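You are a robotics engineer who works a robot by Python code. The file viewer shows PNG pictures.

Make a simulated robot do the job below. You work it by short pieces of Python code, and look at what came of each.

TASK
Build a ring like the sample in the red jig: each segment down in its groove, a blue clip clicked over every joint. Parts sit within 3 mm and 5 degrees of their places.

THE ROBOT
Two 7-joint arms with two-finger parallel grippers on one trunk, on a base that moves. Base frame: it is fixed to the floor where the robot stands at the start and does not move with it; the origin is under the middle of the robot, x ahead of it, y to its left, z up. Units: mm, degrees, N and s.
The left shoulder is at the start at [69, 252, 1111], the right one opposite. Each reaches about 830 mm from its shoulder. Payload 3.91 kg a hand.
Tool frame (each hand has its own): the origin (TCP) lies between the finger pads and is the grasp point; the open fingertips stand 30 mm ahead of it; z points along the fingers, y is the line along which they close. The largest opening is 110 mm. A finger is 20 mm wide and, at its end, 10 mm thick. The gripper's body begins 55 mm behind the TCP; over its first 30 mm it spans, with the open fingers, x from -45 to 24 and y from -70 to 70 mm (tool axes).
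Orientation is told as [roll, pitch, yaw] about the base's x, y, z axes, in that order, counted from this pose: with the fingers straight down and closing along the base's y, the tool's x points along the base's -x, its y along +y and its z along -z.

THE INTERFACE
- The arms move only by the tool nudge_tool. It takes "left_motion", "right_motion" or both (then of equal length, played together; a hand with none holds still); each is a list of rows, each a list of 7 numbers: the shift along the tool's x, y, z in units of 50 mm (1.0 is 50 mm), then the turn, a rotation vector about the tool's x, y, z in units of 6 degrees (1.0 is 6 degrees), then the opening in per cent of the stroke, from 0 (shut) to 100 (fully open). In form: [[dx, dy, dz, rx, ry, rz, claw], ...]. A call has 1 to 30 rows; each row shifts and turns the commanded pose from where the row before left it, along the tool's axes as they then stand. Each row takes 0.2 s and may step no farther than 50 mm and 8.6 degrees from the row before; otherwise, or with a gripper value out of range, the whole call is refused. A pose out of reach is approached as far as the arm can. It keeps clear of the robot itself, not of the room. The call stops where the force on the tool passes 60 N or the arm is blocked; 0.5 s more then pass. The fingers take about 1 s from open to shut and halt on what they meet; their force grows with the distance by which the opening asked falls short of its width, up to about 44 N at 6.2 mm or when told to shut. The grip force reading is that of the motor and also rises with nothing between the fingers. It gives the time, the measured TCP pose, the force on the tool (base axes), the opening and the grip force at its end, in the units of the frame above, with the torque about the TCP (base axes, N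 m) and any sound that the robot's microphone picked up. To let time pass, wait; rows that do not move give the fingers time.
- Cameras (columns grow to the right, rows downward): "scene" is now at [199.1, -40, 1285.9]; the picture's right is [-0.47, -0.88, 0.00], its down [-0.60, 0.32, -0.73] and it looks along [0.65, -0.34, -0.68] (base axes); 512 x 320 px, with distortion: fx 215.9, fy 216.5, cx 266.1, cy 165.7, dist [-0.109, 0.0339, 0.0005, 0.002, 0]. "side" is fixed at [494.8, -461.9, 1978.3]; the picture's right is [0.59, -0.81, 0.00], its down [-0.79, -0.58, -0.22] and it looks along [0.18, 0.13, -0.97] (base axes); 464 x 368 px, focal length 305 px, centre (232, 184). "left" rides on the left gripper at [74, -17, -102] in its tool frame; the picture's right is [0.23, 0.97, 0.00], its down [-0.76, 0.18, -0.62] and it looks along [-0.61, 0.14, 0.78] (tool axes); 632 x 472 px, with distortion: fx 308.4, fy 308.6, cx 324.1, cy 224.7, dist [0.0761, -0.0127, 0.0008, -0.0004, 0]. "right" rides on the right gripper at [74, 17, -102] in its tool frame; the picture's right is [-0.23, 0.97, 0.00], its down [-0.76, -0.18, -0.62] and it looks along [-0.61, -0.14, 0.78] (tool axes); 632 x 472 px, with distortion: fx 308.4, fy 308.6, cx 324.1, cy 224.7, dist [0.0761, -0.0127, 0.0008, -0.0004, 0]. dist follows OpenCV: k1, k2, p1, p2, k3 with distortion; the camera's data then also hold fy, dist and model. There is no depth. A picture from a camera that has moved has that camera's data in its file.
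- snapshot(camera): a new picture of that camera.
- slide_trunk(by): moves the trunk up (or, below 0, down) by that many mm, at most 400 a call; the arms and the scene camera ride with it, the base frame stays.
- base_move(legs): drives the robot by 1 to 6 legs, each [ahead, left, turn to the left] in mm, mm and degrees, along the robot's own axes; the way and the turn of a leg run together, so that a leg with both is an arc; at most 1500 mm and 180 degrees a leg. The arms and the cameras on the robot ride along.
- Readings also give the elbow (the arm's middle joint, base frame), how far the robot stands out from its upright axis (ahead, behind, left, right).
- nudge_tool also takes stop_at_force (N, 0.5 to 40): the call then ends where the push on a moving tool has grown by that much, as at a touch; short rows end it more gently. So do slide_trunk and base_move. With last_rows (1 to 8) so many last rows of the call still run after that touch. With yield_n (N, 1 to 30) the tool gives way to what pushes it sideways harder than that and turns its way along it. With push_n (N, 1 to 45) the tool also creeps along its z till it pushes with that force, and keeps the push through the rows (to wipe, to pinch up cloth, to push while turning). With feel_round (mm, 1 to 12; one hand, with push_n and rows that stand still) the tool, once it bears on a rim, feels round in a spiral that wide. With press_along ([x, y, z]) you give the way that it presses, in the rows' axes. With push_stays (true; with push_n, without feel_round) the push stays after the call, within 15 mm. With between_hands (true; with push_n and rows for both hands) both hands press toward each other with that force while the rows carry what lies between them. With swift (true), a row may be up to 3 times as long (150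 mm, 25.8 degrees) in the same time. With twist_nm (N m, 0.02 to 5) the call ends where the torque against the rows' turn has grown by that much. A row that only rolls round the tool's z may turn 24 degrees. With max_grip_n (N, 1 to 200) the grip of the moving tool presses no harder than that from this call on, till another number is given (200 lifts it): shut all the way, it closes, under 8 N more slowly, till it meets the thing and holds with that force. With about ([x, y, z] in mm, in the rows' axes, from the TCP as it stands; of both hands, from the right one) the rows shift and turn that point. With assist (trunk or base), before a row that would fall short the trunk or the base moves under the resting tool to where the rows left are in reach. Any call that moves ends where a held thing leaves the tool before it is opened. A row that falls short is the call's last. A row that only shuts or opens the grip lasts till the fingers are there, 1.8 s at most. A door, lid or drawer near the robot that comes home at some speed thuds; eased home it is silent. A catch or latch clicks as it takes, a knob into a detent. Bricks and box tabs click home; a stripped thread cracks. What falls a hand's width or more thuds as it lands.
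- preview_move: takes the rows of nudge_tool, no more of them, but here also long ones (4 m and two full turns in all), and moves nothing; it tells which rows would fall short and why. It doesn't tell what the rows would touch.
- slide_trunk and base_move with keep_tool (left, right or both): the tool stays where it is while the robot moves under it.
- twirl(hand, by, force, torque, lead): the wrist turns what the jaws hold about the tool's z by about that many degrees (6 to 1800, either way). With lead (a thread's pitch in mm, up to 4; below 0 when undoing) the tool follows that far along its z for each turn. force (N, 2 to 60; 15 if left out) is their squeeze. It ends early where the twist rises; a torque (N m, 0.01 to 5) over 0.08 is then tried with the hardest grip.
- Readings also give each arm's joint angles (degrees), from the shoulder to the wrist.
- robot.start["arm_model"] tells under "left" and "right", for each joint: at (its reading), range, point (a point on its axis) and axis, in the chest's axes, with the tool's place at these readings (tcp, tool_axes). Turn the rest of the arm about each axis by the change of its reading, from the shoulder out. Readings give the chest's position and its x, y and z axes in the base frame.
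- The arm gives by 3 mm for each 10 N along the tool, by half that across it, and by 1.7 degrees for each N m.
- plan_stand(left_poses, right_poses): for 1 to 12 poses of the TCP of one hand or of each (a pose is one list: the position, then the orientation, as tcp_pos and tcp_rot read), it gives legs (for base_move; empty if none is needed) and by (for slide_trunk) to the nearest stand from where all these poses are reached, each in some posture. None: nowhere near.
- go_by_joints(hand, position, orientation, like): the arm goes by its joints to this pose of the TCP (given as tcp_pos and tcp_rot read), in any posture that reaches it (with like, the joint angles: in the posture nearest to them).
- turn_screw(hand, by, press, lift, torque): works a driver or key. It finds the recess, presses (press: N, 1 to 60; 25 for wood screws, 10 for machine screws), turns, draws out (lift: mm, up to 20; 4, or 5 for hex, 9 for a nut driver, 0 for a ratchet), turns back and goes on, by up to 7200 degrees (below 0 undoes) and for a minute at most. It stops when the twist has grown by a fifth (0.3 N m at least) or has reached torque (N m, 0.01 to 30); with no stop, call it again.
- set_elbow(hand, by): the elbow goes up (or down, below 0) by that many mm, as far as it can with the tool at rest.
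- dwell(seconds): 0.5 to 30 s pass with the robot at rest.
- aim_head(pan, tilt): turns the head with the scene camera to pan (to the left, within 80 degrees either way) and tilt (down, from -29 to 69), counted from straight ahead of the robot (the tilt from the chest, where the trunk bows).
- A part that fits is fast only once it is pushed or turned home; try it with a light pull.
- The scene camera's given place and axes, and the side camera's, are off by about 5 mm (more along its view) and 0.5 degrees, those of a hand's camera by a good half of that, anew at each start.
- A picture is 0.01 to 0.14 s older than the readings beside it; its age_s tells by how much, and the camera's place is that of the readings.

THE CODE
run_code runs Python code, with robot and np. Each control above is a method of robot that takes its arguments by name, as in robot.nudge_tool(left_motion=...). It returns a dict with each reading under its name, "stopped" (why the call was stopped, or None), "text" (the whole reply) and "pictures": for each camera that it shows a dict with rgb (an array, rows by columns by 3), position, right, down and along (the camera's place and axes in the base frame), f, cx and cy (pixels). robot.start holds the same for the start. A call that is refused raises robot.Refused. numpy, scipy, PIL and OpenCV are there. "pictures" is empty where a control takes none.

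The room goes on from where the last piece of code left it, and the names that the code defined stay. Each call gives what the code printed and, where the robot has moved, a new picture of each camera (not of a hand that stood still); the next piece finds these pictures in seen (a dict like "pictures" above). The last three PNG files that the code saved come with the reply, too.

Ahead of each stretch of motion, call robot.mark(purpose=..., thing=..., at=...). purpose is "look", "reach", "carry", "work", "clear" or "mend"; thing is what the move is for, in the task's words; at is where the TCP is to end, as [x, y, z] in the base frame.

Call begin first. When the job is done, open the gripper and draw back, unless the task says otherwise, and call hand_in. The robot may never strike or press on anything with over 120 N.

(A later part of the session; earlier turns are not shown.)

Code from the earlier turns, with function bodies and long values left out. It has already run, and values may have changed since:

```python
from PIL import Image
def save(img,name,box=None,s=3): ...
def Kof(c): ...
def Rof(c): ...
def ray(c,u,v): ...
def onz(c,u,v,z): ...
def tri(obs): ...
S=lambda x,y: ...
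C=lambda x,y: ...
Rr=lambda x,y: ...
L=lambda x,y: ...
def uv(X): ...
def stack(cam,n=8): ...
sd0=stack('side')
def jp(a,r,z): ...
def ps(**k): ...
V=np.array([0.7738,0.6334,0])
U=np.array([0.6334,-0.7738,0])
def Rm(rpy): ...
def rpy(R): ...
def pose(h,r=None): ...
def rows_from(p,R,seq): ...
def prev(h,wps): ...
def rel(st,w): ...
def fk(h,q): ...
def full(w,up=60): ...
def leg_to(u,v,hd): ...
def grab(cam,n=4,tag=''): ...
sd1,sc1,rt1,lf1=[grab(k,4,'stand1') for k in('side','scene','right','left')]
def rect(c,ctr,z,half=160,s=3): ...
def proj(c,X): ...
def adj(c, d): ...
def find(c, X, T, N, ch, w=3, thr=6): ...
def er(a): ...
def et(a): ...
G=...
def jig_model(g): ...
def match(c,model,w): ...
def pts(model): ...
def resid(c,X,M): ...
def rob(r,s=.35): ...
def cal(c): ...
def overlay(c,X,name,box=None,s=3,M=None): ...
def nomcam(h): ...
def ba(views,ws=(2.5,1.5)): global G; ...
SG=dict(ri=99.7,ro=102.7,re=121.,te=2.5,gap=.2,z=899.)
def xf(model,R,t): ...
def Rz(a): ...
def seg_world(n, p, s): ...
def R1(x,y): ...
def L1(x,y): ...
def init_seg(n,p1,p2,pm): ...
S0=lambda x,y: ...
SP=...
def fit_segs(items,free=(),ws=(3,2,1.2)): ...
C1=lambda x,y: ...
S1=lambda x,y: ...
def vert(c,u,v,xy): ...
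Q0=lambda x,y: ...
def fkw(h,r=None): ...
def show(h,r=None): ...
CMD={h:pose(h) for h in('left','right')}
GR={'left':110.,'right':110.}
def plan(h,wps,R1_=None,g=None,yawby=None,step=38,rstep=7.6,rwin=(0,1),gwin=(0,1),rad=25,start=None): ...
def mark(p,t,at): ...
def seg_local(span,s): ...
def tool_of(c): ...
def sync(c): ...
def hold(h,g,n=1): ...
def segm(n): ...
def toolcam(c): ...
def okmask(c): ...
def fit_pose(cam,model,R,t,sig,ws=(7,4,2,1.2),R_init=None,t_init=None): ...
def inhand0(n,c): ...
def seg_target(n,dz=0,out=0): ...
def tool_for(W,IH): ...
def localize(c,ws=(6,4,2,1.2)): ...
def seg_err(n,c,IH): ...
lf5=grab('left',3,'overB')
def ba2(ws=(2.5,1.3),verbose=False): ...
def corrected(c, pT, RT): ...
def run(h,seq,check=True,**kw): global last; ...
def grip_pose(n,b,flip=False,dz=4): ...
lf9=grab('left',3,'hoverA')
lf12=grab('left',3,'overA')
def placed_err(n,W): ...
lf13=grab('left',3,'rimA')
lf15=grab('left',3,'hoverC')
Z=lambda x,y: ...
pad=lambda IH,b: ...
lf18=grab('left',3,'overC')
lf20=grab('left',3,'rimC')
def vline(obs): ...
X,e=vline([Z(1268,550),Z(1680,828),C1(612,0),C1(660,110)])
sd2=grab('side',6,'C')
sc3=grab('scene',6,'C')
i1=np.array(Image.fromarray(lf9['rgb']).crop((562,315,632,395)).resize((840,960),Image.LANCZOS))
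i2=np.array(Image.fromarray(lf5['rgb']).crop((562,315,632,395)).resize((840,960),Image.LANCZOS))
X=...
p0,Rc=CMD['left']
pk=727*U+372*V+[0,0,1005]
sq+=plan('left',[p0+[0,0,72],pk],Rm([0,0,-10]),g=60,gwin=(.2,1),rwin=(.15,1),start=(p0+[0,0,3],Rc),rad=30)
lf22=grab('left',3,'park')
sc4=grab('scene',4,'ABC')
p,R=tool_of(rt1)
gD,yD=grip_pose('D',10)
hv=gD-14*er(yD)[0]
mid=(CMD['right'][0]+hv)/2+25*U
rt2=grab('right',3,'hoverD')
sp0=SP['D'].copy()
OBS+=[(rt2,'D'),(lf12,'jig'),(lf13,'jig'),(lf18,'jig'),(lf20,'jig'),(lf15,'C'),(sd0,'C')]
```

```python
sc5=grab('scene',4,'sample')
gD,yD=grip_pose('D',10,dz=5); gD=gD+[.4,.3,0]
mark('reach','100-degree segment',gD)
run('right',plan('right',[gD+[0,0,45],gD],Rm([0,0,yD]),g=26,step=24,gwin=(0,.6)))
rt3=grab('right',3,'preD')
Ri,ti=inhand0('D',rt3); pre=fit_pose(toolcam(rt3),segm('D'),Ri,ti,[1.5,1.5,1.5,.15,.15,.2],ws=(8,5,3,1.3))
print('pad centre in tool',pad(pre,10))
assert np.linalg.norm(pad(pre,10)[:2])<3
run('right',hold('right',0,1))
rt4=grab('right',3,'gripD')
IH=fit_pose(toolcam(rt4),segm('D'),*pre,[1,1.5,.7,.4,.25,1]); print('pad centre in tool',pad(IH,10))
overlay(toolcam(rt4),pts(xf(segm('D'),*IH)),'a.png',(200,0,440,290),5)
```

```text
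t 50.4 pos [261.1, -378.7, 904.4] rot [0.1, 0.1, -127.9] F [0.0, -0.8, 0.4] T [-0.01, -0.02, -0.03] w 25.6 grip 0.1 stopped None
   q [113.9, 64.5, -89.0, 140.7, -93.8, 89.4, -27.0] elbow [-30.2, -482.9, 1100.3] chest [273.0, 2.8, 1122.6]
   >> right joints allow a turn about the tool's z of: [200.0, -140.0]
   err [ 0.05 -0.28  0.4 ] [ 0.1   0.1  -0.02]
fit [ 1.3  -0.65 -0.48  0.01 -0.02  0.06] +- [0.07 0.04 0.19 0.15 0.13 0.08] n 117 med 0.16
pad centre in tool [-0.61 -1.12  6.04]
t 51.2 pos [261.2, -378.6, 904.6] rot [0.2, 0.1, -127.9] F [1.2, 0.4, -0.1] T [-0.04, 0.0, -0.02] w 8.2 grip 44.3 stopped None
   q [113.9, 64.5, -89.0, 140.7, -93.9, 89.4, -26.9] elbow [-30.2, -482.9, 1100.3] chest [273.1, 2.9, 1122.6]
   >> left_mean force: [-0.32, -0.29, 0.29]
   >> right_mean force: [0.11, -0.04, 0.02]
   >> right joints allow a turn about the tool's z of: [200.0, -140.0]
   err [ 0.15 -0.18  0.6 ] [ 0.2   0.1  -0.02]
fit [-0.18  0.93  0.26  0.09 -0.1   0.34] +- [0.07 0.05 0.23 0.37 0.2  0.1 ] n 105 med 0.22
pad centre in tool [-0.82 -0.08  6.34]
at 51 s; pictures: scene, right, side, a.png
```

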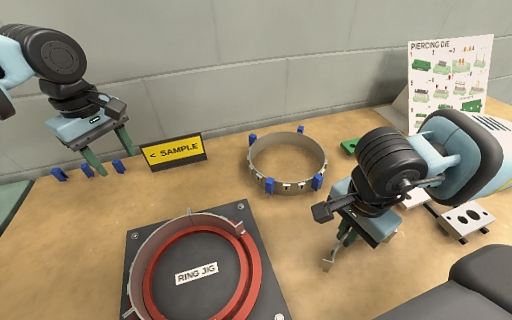

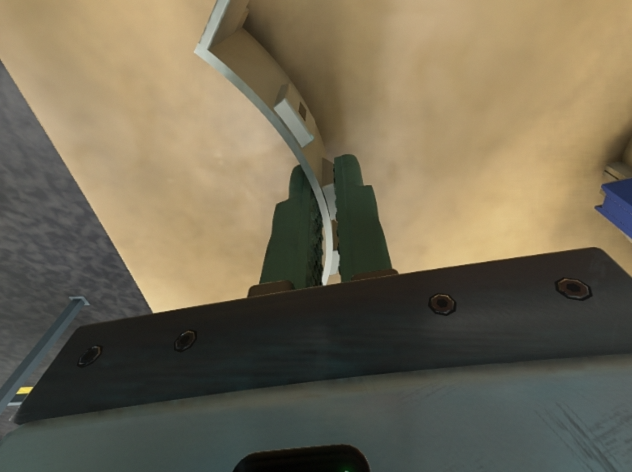

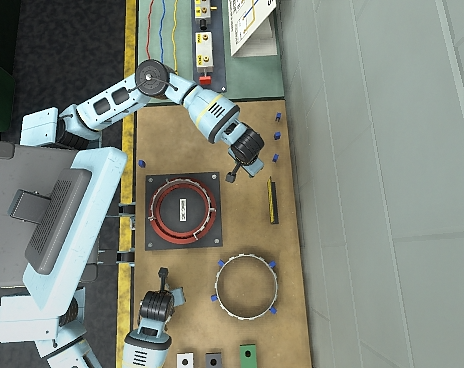

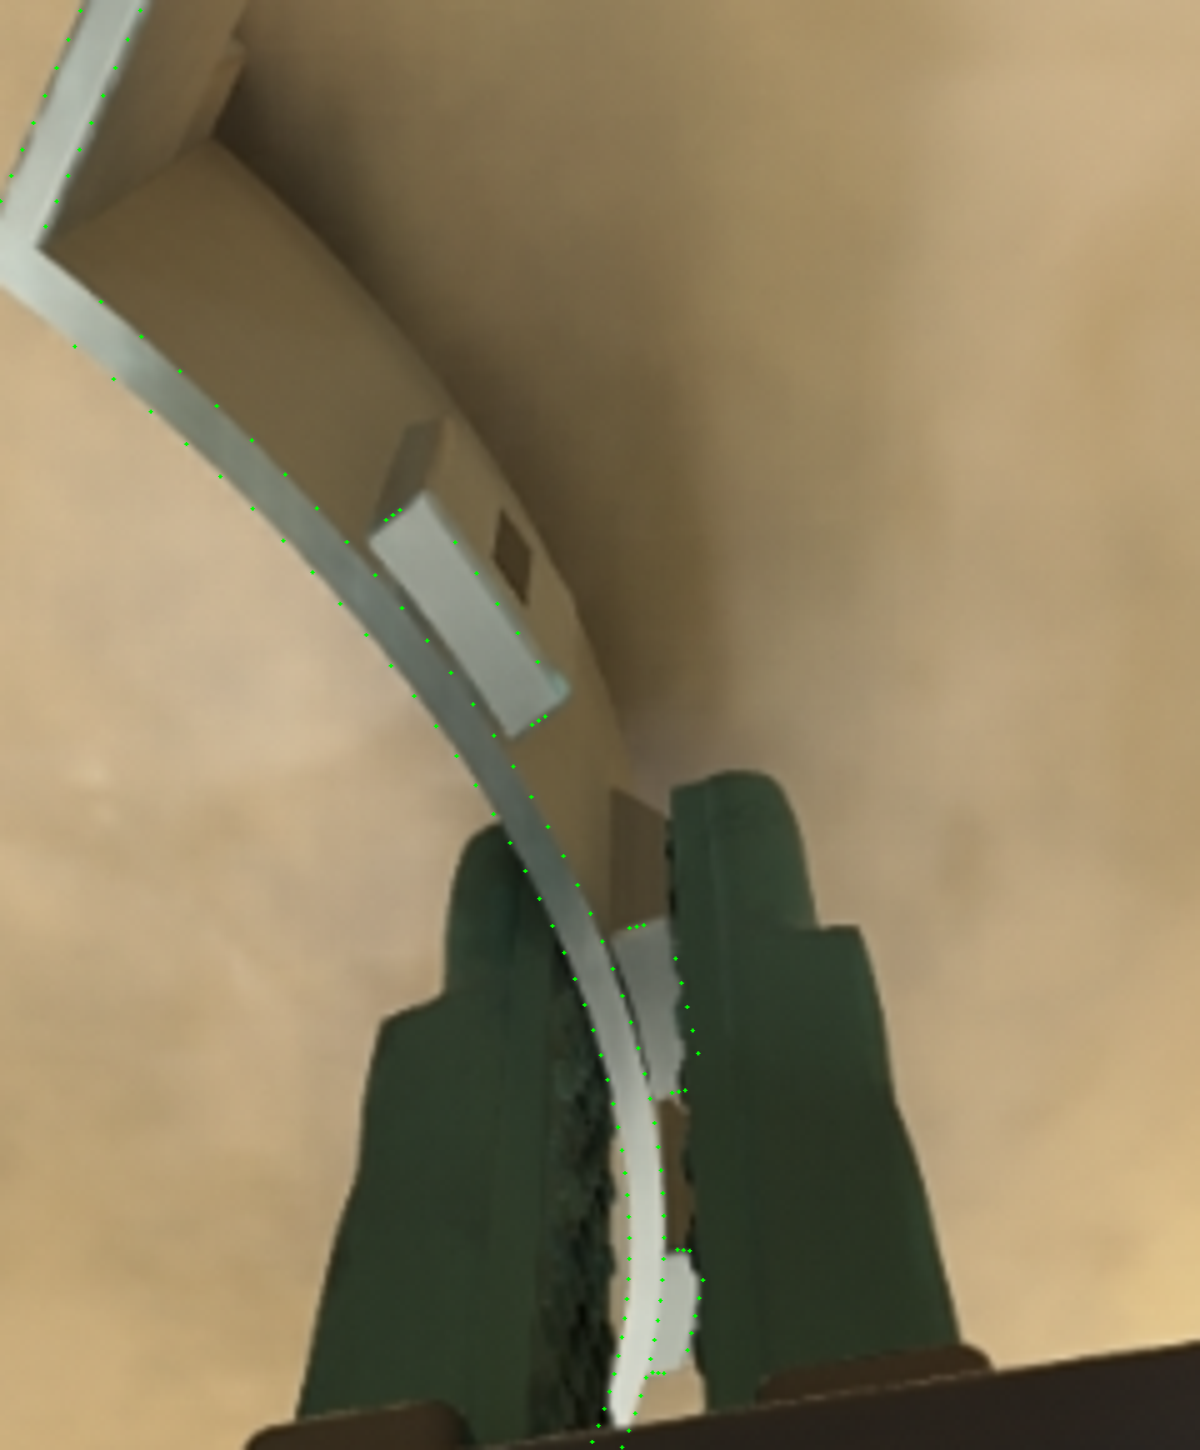

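```python
pT,RT=tool_for(seg_target('D'),IH); print(pT,rpy(RT))
mark('carry','100-degree segment',pT)
p0=CMD['right'][0]; off=er(G['a0']+130)[0]
up=p0.copy();up[2]=985; ov=pT+22*off;ov[2]=985
run('right',plan('right',[up,ov,pT+7*off+[0,0,19]],RT,step=30,rwin=(.13,.76),yawby=-118))
rt5=grab('right',3,'overD')
M=localize(rt5); OBS.append((rt5,'jig')); ba2()
IH2=fit_pose(toolcam(rt5),segm('D'),*IH,[.4,.4,.4,.3,.3,.3],ws=(2,1.2))
seg_err('D',rt5,IH2)
W={}
for n in 'AC':
    W[n]=fit_pose(cal(rt5),segm(n),*seg_target(n),[.7,.7,.5,.1,.1,.4],ws=(3,2,1.2)); placed_err(n,W[n])
p,R=tool_of(rt5)
overlay(cal(rt5),np.vstack([pts(jig_model(G)),pts(xf(segm('D'),R@IH2[0],p+R@IH2[1]))]+[pts(xf(segm(n),*W[n])) for n in W]),'a.png',(0,0,500,340),3.6)
```

```text
[ 420.22 -265.79  917.24] [  0.16   0.4  114.69]
t 56.1 pos [412.9, -267.9, 935.5] rot [0.3, 0.6, 114.7] F [0.8, 1.0, -3.1] T [-0.07, 0.03, 0.0] w 8.2 grip 44.5 stopped None
   q [125.7, 24.8, -94.1, 127.1, -86.2, 85.8, 116.1] elbow [199.0, -481.7, 1148.3] chest [272.8, 1.9, 1121.8]
   >> right joints allow a turn about the tool's z of: [60.0, -280.0]
   err [-0.54 -0.37 -0.74] [0.14 0.2  0.01]
loc [ 0.35 -0.85 -0.61 -0.04  0.04 -0.02] 149 0.09
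{'cx': 514.35, 'cy': -222.15, 'zt': 873.03, 'r1': 84.73, 'r2': 96.03, 'r3': 106.93, 'r4': 123.01, 'a0': 64.38, 'mw': 3.2, 'm1': 111.54, 'm2': 122.77, 'mz': 0.22, 'zp': 861.08, 'py': 39.55, 'lw': 40.09, 'lh': 10.09, 'ph': 139.11, 'fw': 9.68, 'fz': 30.04, 'fy': 55.56}
{'ri': 99.92, 'ro': 103.12, 're': 119.61, 'te': 2.51, 'gap': 0.57, 'z': 899.19, 'pw': 8.69, 'pr': 107.46, 'pd': 4.64, 'pp': 20.03}
{'A': array([701.58,  -3.05, -50.72]), 'B': array([ 835.25, -139.18,   39.33]), 'C': array([ 723.62, -422.63,  -50.66]), 'D': array([ 246.8 , -390.  ,  -47.88])}
left [ 1.19  3.   -3.2  -0.25  0.08 -0.09] +- [0.19 0.37 0.61 0.06 0.05 0.06]
right [-2.18 -1.35  3.85 -0.24  0.23 -0.02] +- [0.24 0.37 0.62 0.07 0.07 0.06]
fit [ 0.07  0.11  0.03  0.03  0.03 -0.04] +- [0.06 0.06 0.16 0.29 0.21 0.09] n 94 med 0.15
mid err (out,tan,up) [ 7.26  0.65 18.16] rot [ 0.34 -0.04  0.17]
  bottom at -50.0 rad 4.20 tan 6.31 up 17.67
  bottom at 0 rad 7.30 tan 0.95 up 18.16
  bottom at 50.0 rad 5.18 tan -4.87 up 18.60
fit [-1.03  0.02 -0.17 -0.   -0.01  0.  ] +- [0.17 0.26 0.48 0.1  0.1  0.32] n 17 med 0.06
A mid err (out,tan,up) [-0.1  -1.03 -0.17] rot [ 0.01 -0.    0.  ]
  top at -30.0 rad 0.43 tan -0.94 up -0.18
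  top at 0 rad -0.10 tan -1.03 up -0.17
  top at 30.0 rad -0.60 tan -0.84 up -0.17
fit [ 0.04 -0.02  0.   -0.   -0.    0.02] +- [0.37 0.64 0.5  0.1  0.1  0.37] n 9 med 0.02
C mid err (out,tan,up) [-0.03 -0.04  0.  ] rot [0.   0.   0.02]
  top at -40.0 rad 0.03 tan -0.04 up 0.00
  top at 0 rad -0.03 tan -0.04 up 0.00
  top at 40.0 rad -0.07 tan 0.00 up 0.00
at 56 s; pictures: scene, right, side, a.png
```

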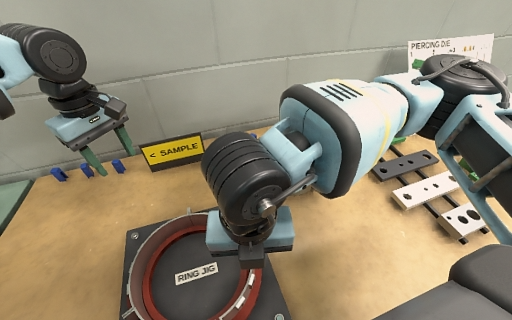

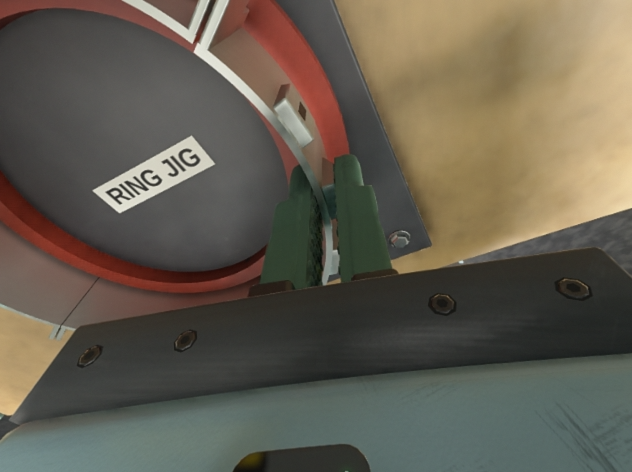

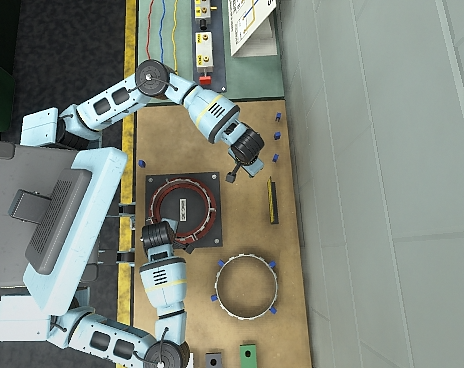

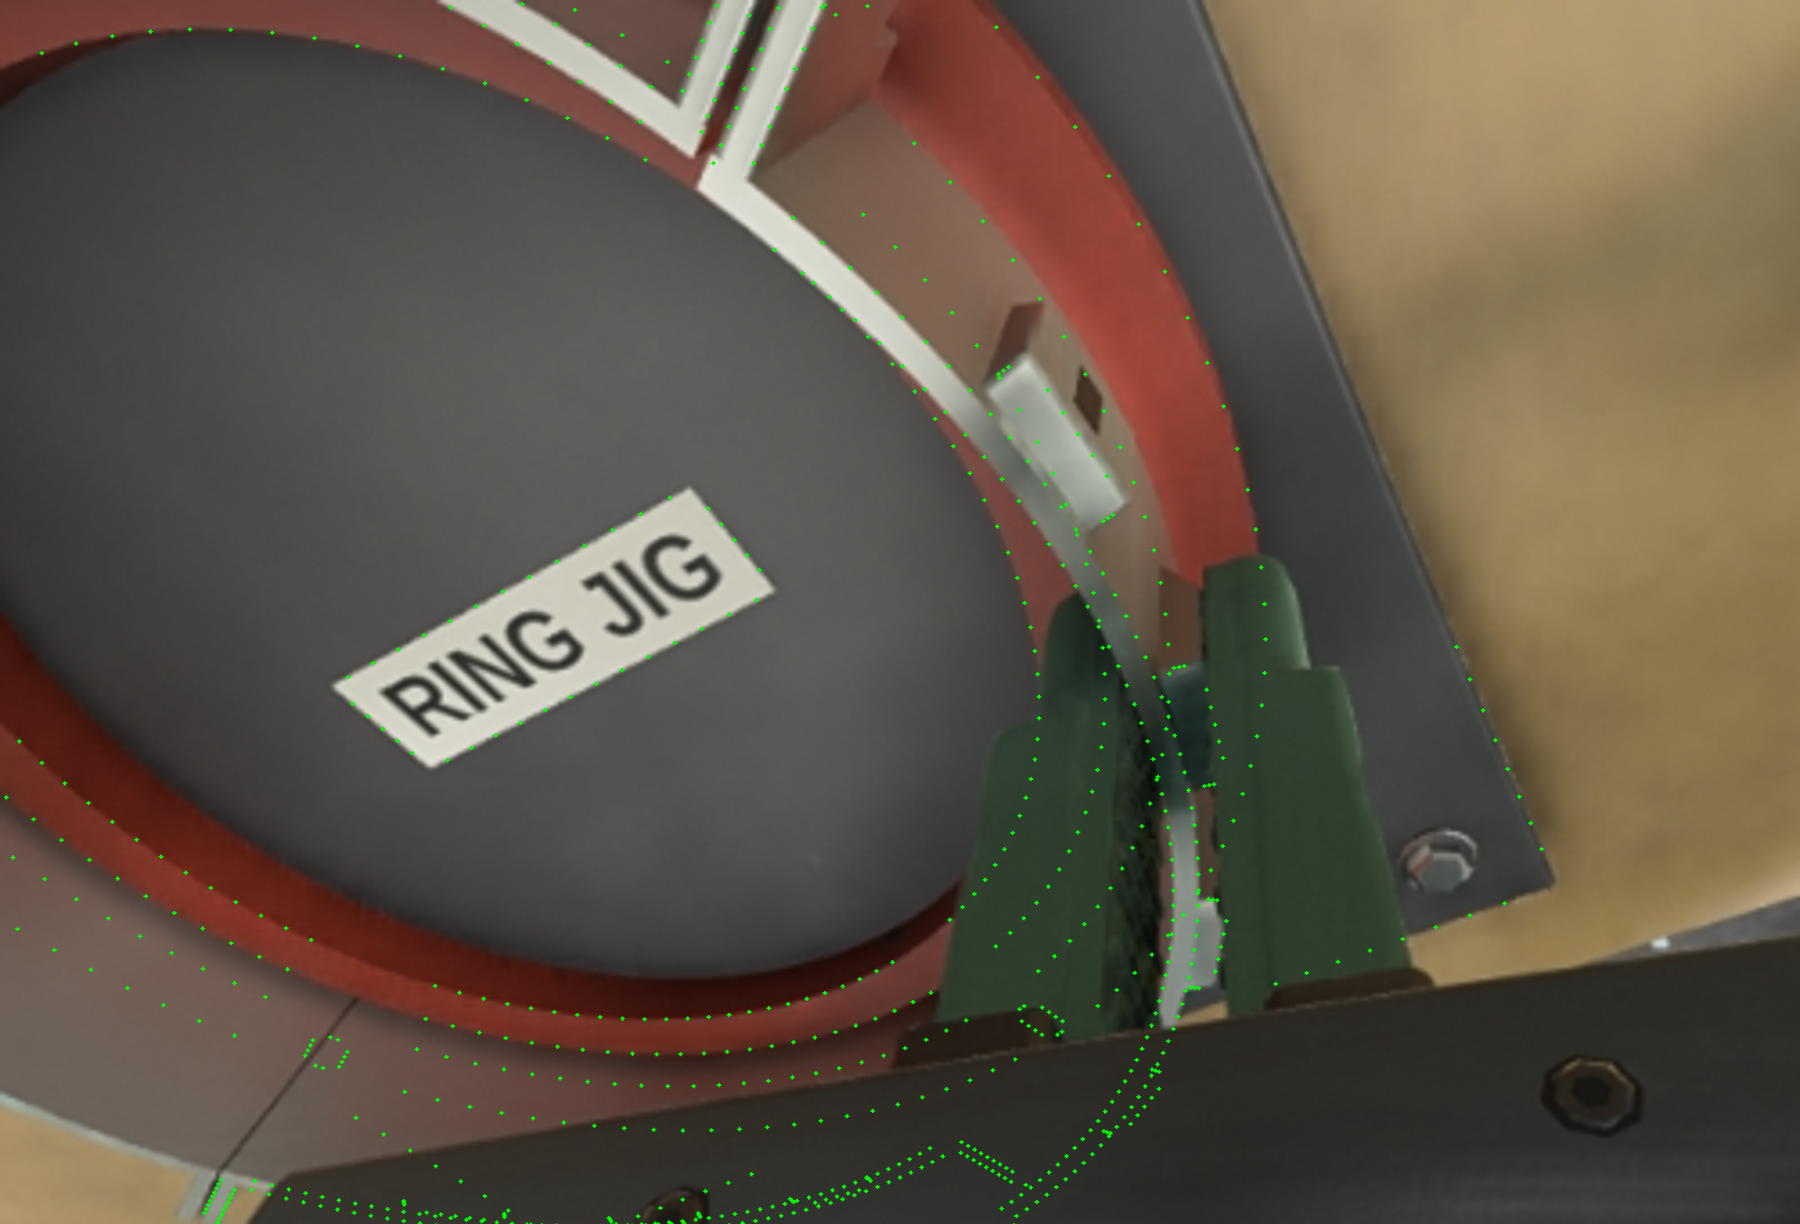

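```python
IH=IH2
pc,Rc=corrected(rt5,*tool_for(seg_target('D',14.5,.5),IH)); print(pc-CMD['right'][0],rpy(Rc)-rpy(CMD['right'][1]))
run('right',plan('right',[pc],Rc,step=3),stop_at_force=8)
rt6=grab('right',3,'rimD'); localize(rt6)
IH2=fit_pose(toolcam(rt6),segm('D'),*IH,[.3,.3,.3,.3,.3,.3],ws=(2,1.2)); seg_err('D',rt6,IH2)
W['A']=fit_pose(cal(rt6),segm('A'),*seg_target('A'),[.7,.7,.5,.1,.1,.4],ws=(3,2,1.2)); placed_err('A',W['A'])
save(rt6['rgb'],'a.png',(120,0,300,110),8)
```

```text
[ 6.34  2.26 -3.77] [-0.1  -0.33 -0.17]
t 57.1 pos [420.0, -265.3, 932.2] rot [0.3, 0.3, 114.7] F [-0.1, -0.3, -4.4] T [-0.09, 0.01, -0.02] w 8.2 grip 44.0 stopped None
   q [125.2, 23.8, -94.3, 125.8, -86.3, 85.6, 115.8] elbow [200.9, -480.5, 1145.8] chest [272.9, 2.0, 1121.8]
   >> right joints allow a turn about the tool's z of: [60.0, -280.0]
   err [ 0.22 -0.03 -0.27] [0.24 0.23 0.18]
loc [-0.11 -1.79 -0.53  0.   -0.04  0.09] 161 0.1
fit [-0.05 -0.02  0.13  0.02 -0.09 -0.04] +- [0.06 0.06 0.16 0.29 0.21 0.09] n 96 med 0.17
mid err (out,tan,up) [ 0.69 -0.   14.56] rot [-0.13 -0.22  0.08]
  bottom at -50.0 rad 0.77 tan 0.65 up 14.61
  bottom at 0 rad 0.88 tan -0.12 up 14.57
  bottom at 50.0 rad 0.37 tan -0.70 up 14.25
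fit [-0.14 -0.3  -0.07 -0.   -0.    0.1 ] +- [0.64 0.34 0.49 0.1  0.1  0.36] n 8 med 0.07
A mid err (out,tan,up) [ 0.29 -0.17 -0.07] rot [ 0.  -0.   0.1]
  top at -30.0 rad 0.42 tan 0.02 up -0.07
  top at 0 rad 0.29 tan -0.17 up -0.07
  top at 30.0 rad 0.08 tan -0.26 up -0.07
at 57 s; pictures: scene, right, side, a.png
```

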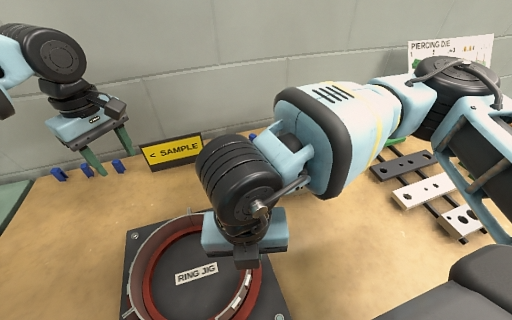

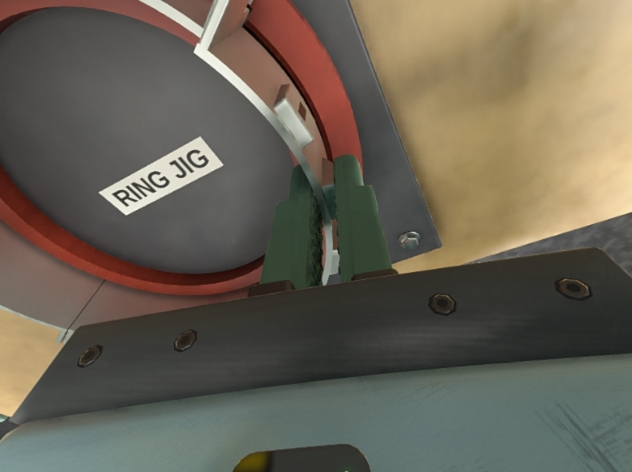

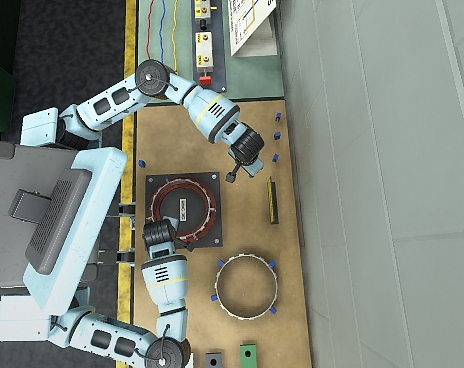

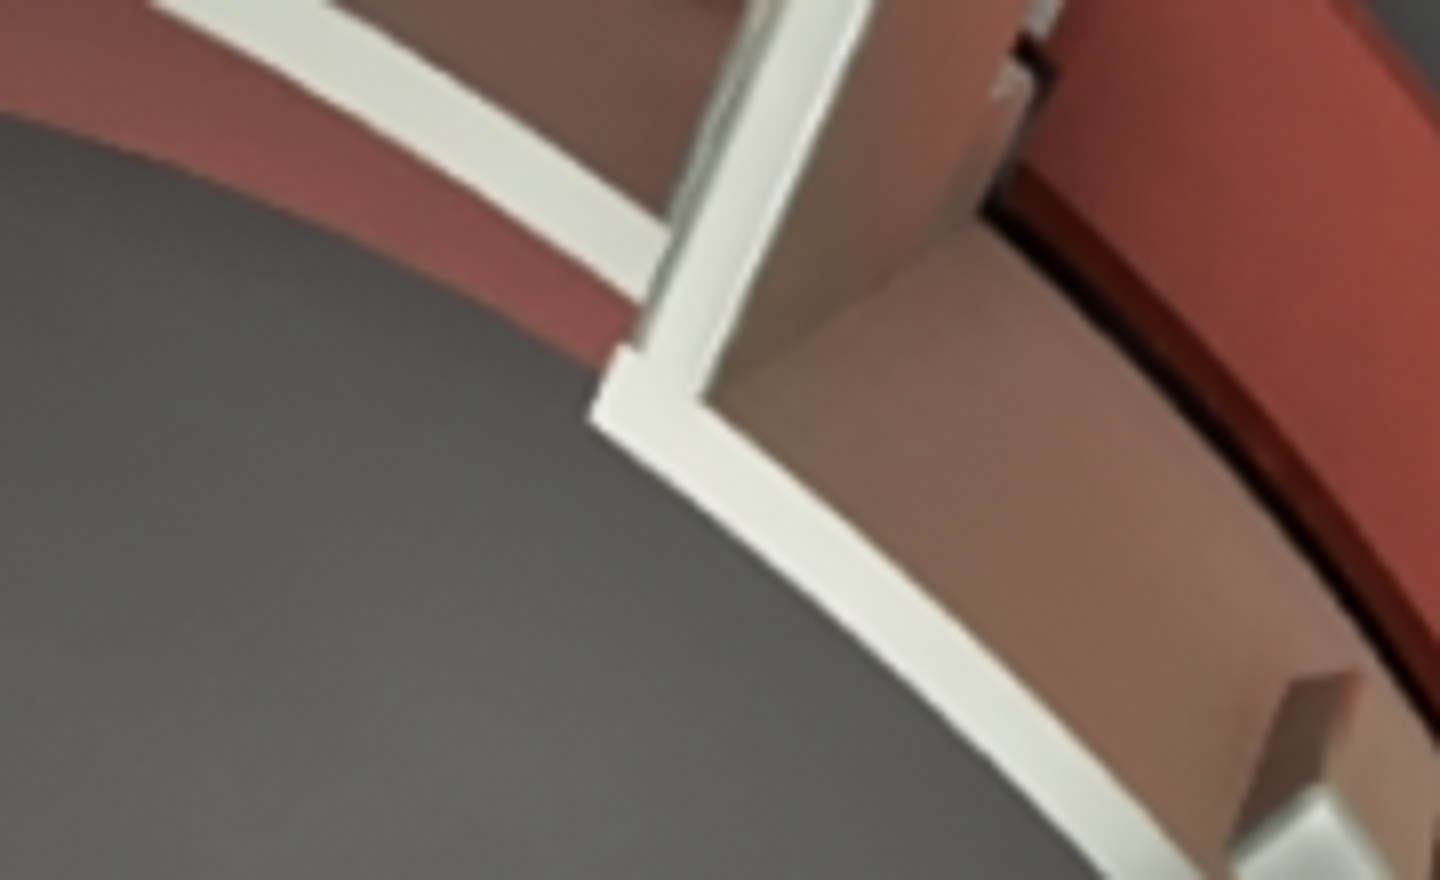

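```python
p0,Rc=CMD['right']; d=-.5*er(G['a0']+130)[0]
sq=[(p0+d+[0,0,-.8],Rc,0),(p0+d+[0,0,-2],Rc,0)]+[(p0+d+[0,0,-z],Rc,0) for z in(4.5,7.5,10.5,13.5,16,17.5)]
run('right',sq,stop_at_force=12)
rt7=grab('right',3,'downD'); localize(rt7)
IH2=fit_pose(toolcam(rt7),segm('D'),*IH,[.3,.3,.3,.3,.3,.3],ws=(3,2,1.2)); seg_err('D',rt7,IH2)
save(rt7['rgb'],'a.png',(120,0,300,110),8)
```

```text
t 59.0 pos [421.0, -264.9, 917.8] rot [0.1, 0.2, 114.8] F [-0.5, -0.6, 2.1] T [0.28, 0.06, 0.01] w 8.2 grip 44.0 stopped None
   q [123.5, 23.6, -95.6, 125.8, -88.8, 84.6, 116.1] elbow [204.0, -483.3, 1135.3] chest [272.7, 2.1, 1121.9]
   >> right joints allow a turn about the tool's z of: [50.0, -280.0]
   err [0.73 0.25 2.83] [0.04 0.13 0.28]
loc [ 1.14 -1.06 -0.18  0.06  0.01  0.03] 139 0.09
fit [-0.01 -0.    0.04  0.02 -0.11 -0.04] +- [0.06 0.05 0.16 0.29 0.21 0.09] n 100 med 0.16
mid err (out,tan,up) [-0.02 -0.5  -0.31] rot [-0.3   0.04  0.13]
  bottom at -50.0 rad 0.73 tan -0.45 up 0.13
  bottom at 0 rad -0.06 tan -0.77 up -0.31
  bottom at 50.0 rad -0.80 tan -0.37 up -0.69
at 59 s; pictures: scene, right, side, a.png
```

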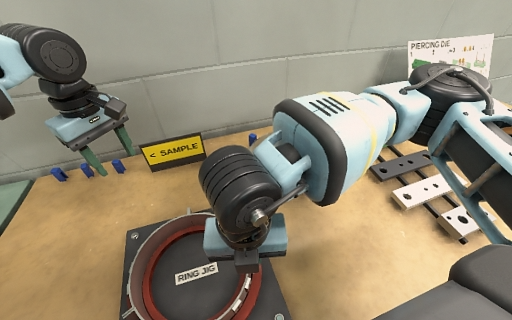

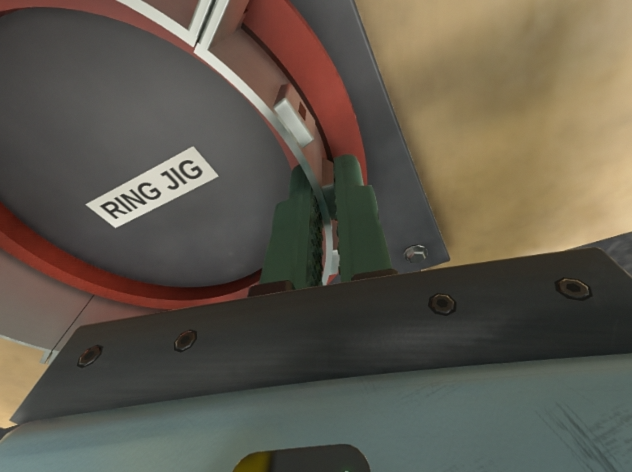

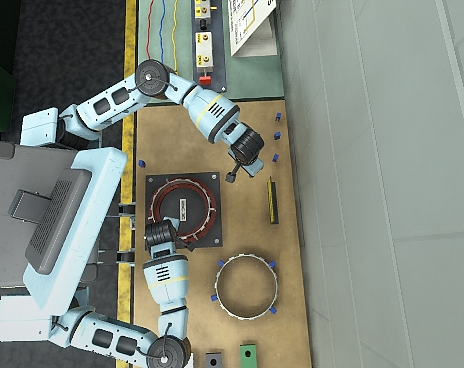

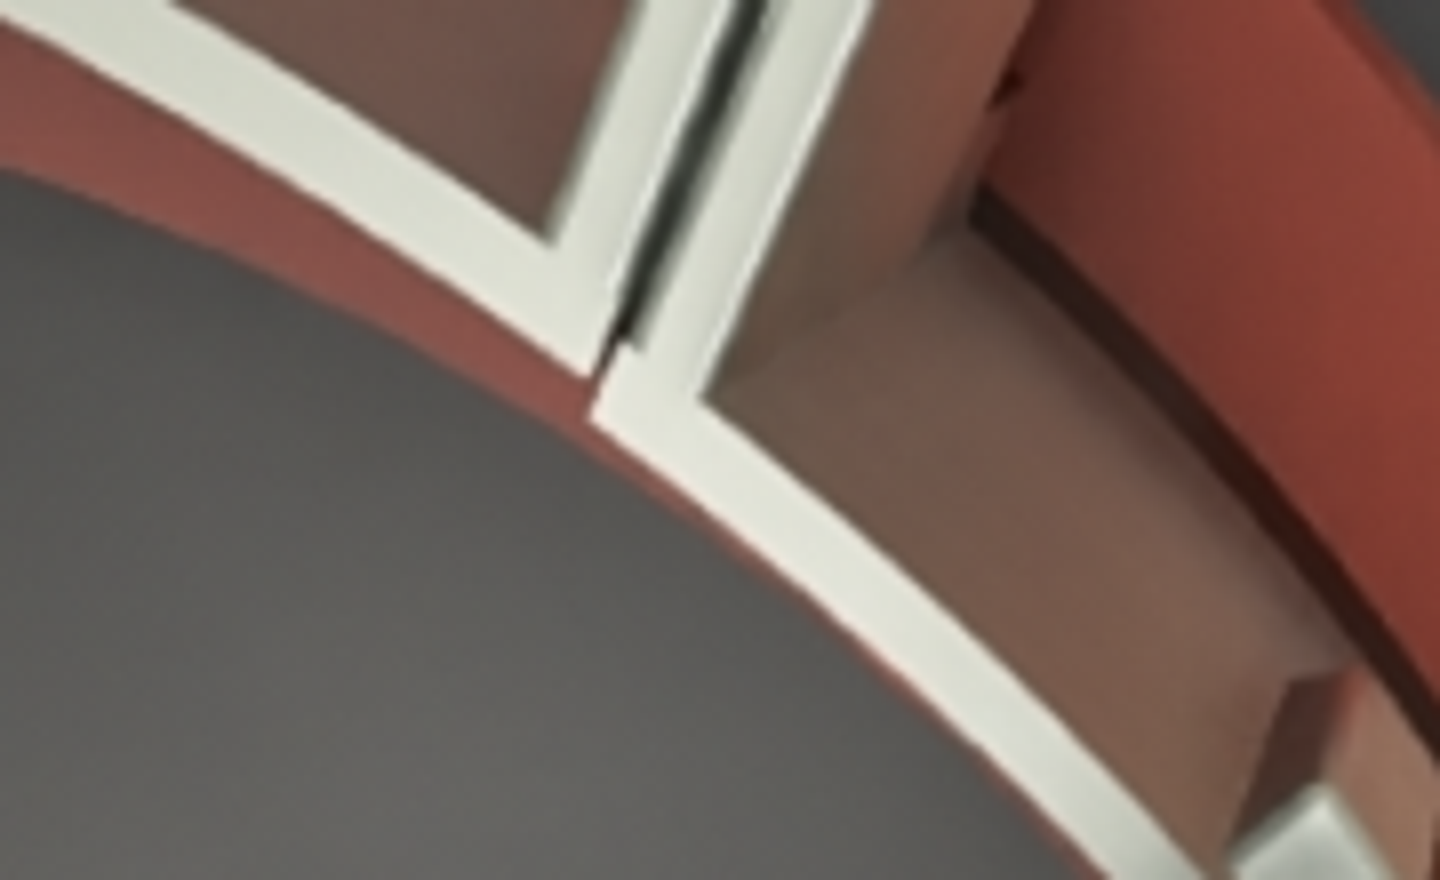

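```python
p0,Rc=CMD['right']; pk=575*U-115*V+[0,0,1010]
mark('clear','100-degree segment',pk)
sq=[(p0+[0,0,1],Rc,0),(p0+[0,0,2.5],Rc,26),(p0+[0,0,2.5],Rc,26)]
GR['right']=26
sq+=plan('right',[p0+[0,0,78],pk],Rm([0,0,114.5]),g=70,gwin=(.2,1),start=(p0+[0,0,2.5],Rc),rad=30)
run('right',sq)
rt8=grab('right',3,'park'); sc6=grab('scene',4,'ring'); sd4=grab('side',4,'ring')
save(rt2['rgb'],'a.png',(490,60,632,240),8); save(sc6['rgb'],'b.png',(100,110,340,320),6); save(rt8['rgb'],'c.png',(0,0,400,330),4)
```

```text
t 62.5 pos [275.4, -519.0, 1010.0] rot [-0.1, 0.0, 114.6] F [0.3, -0.3, 0.5] T [-0.01, 0.0, -0.04] w 70.5 grip 0.0 stopped None
   q [129.8, 63.6, -88.1, 112.7, -80.9, 98.9, 64.2] elbow [-26.2, -480.4, 1147.2] chest [272.8, 2.0, 1121.5]
   >> right joints allow a turn about the tool's z of: [110.0, -230.0]
   err [ 0.18 -1.22  0.  ] [-0.1  0.   0.1]
at 63 s; pictures: scene, right, side, a.png, b.png, c.png
```

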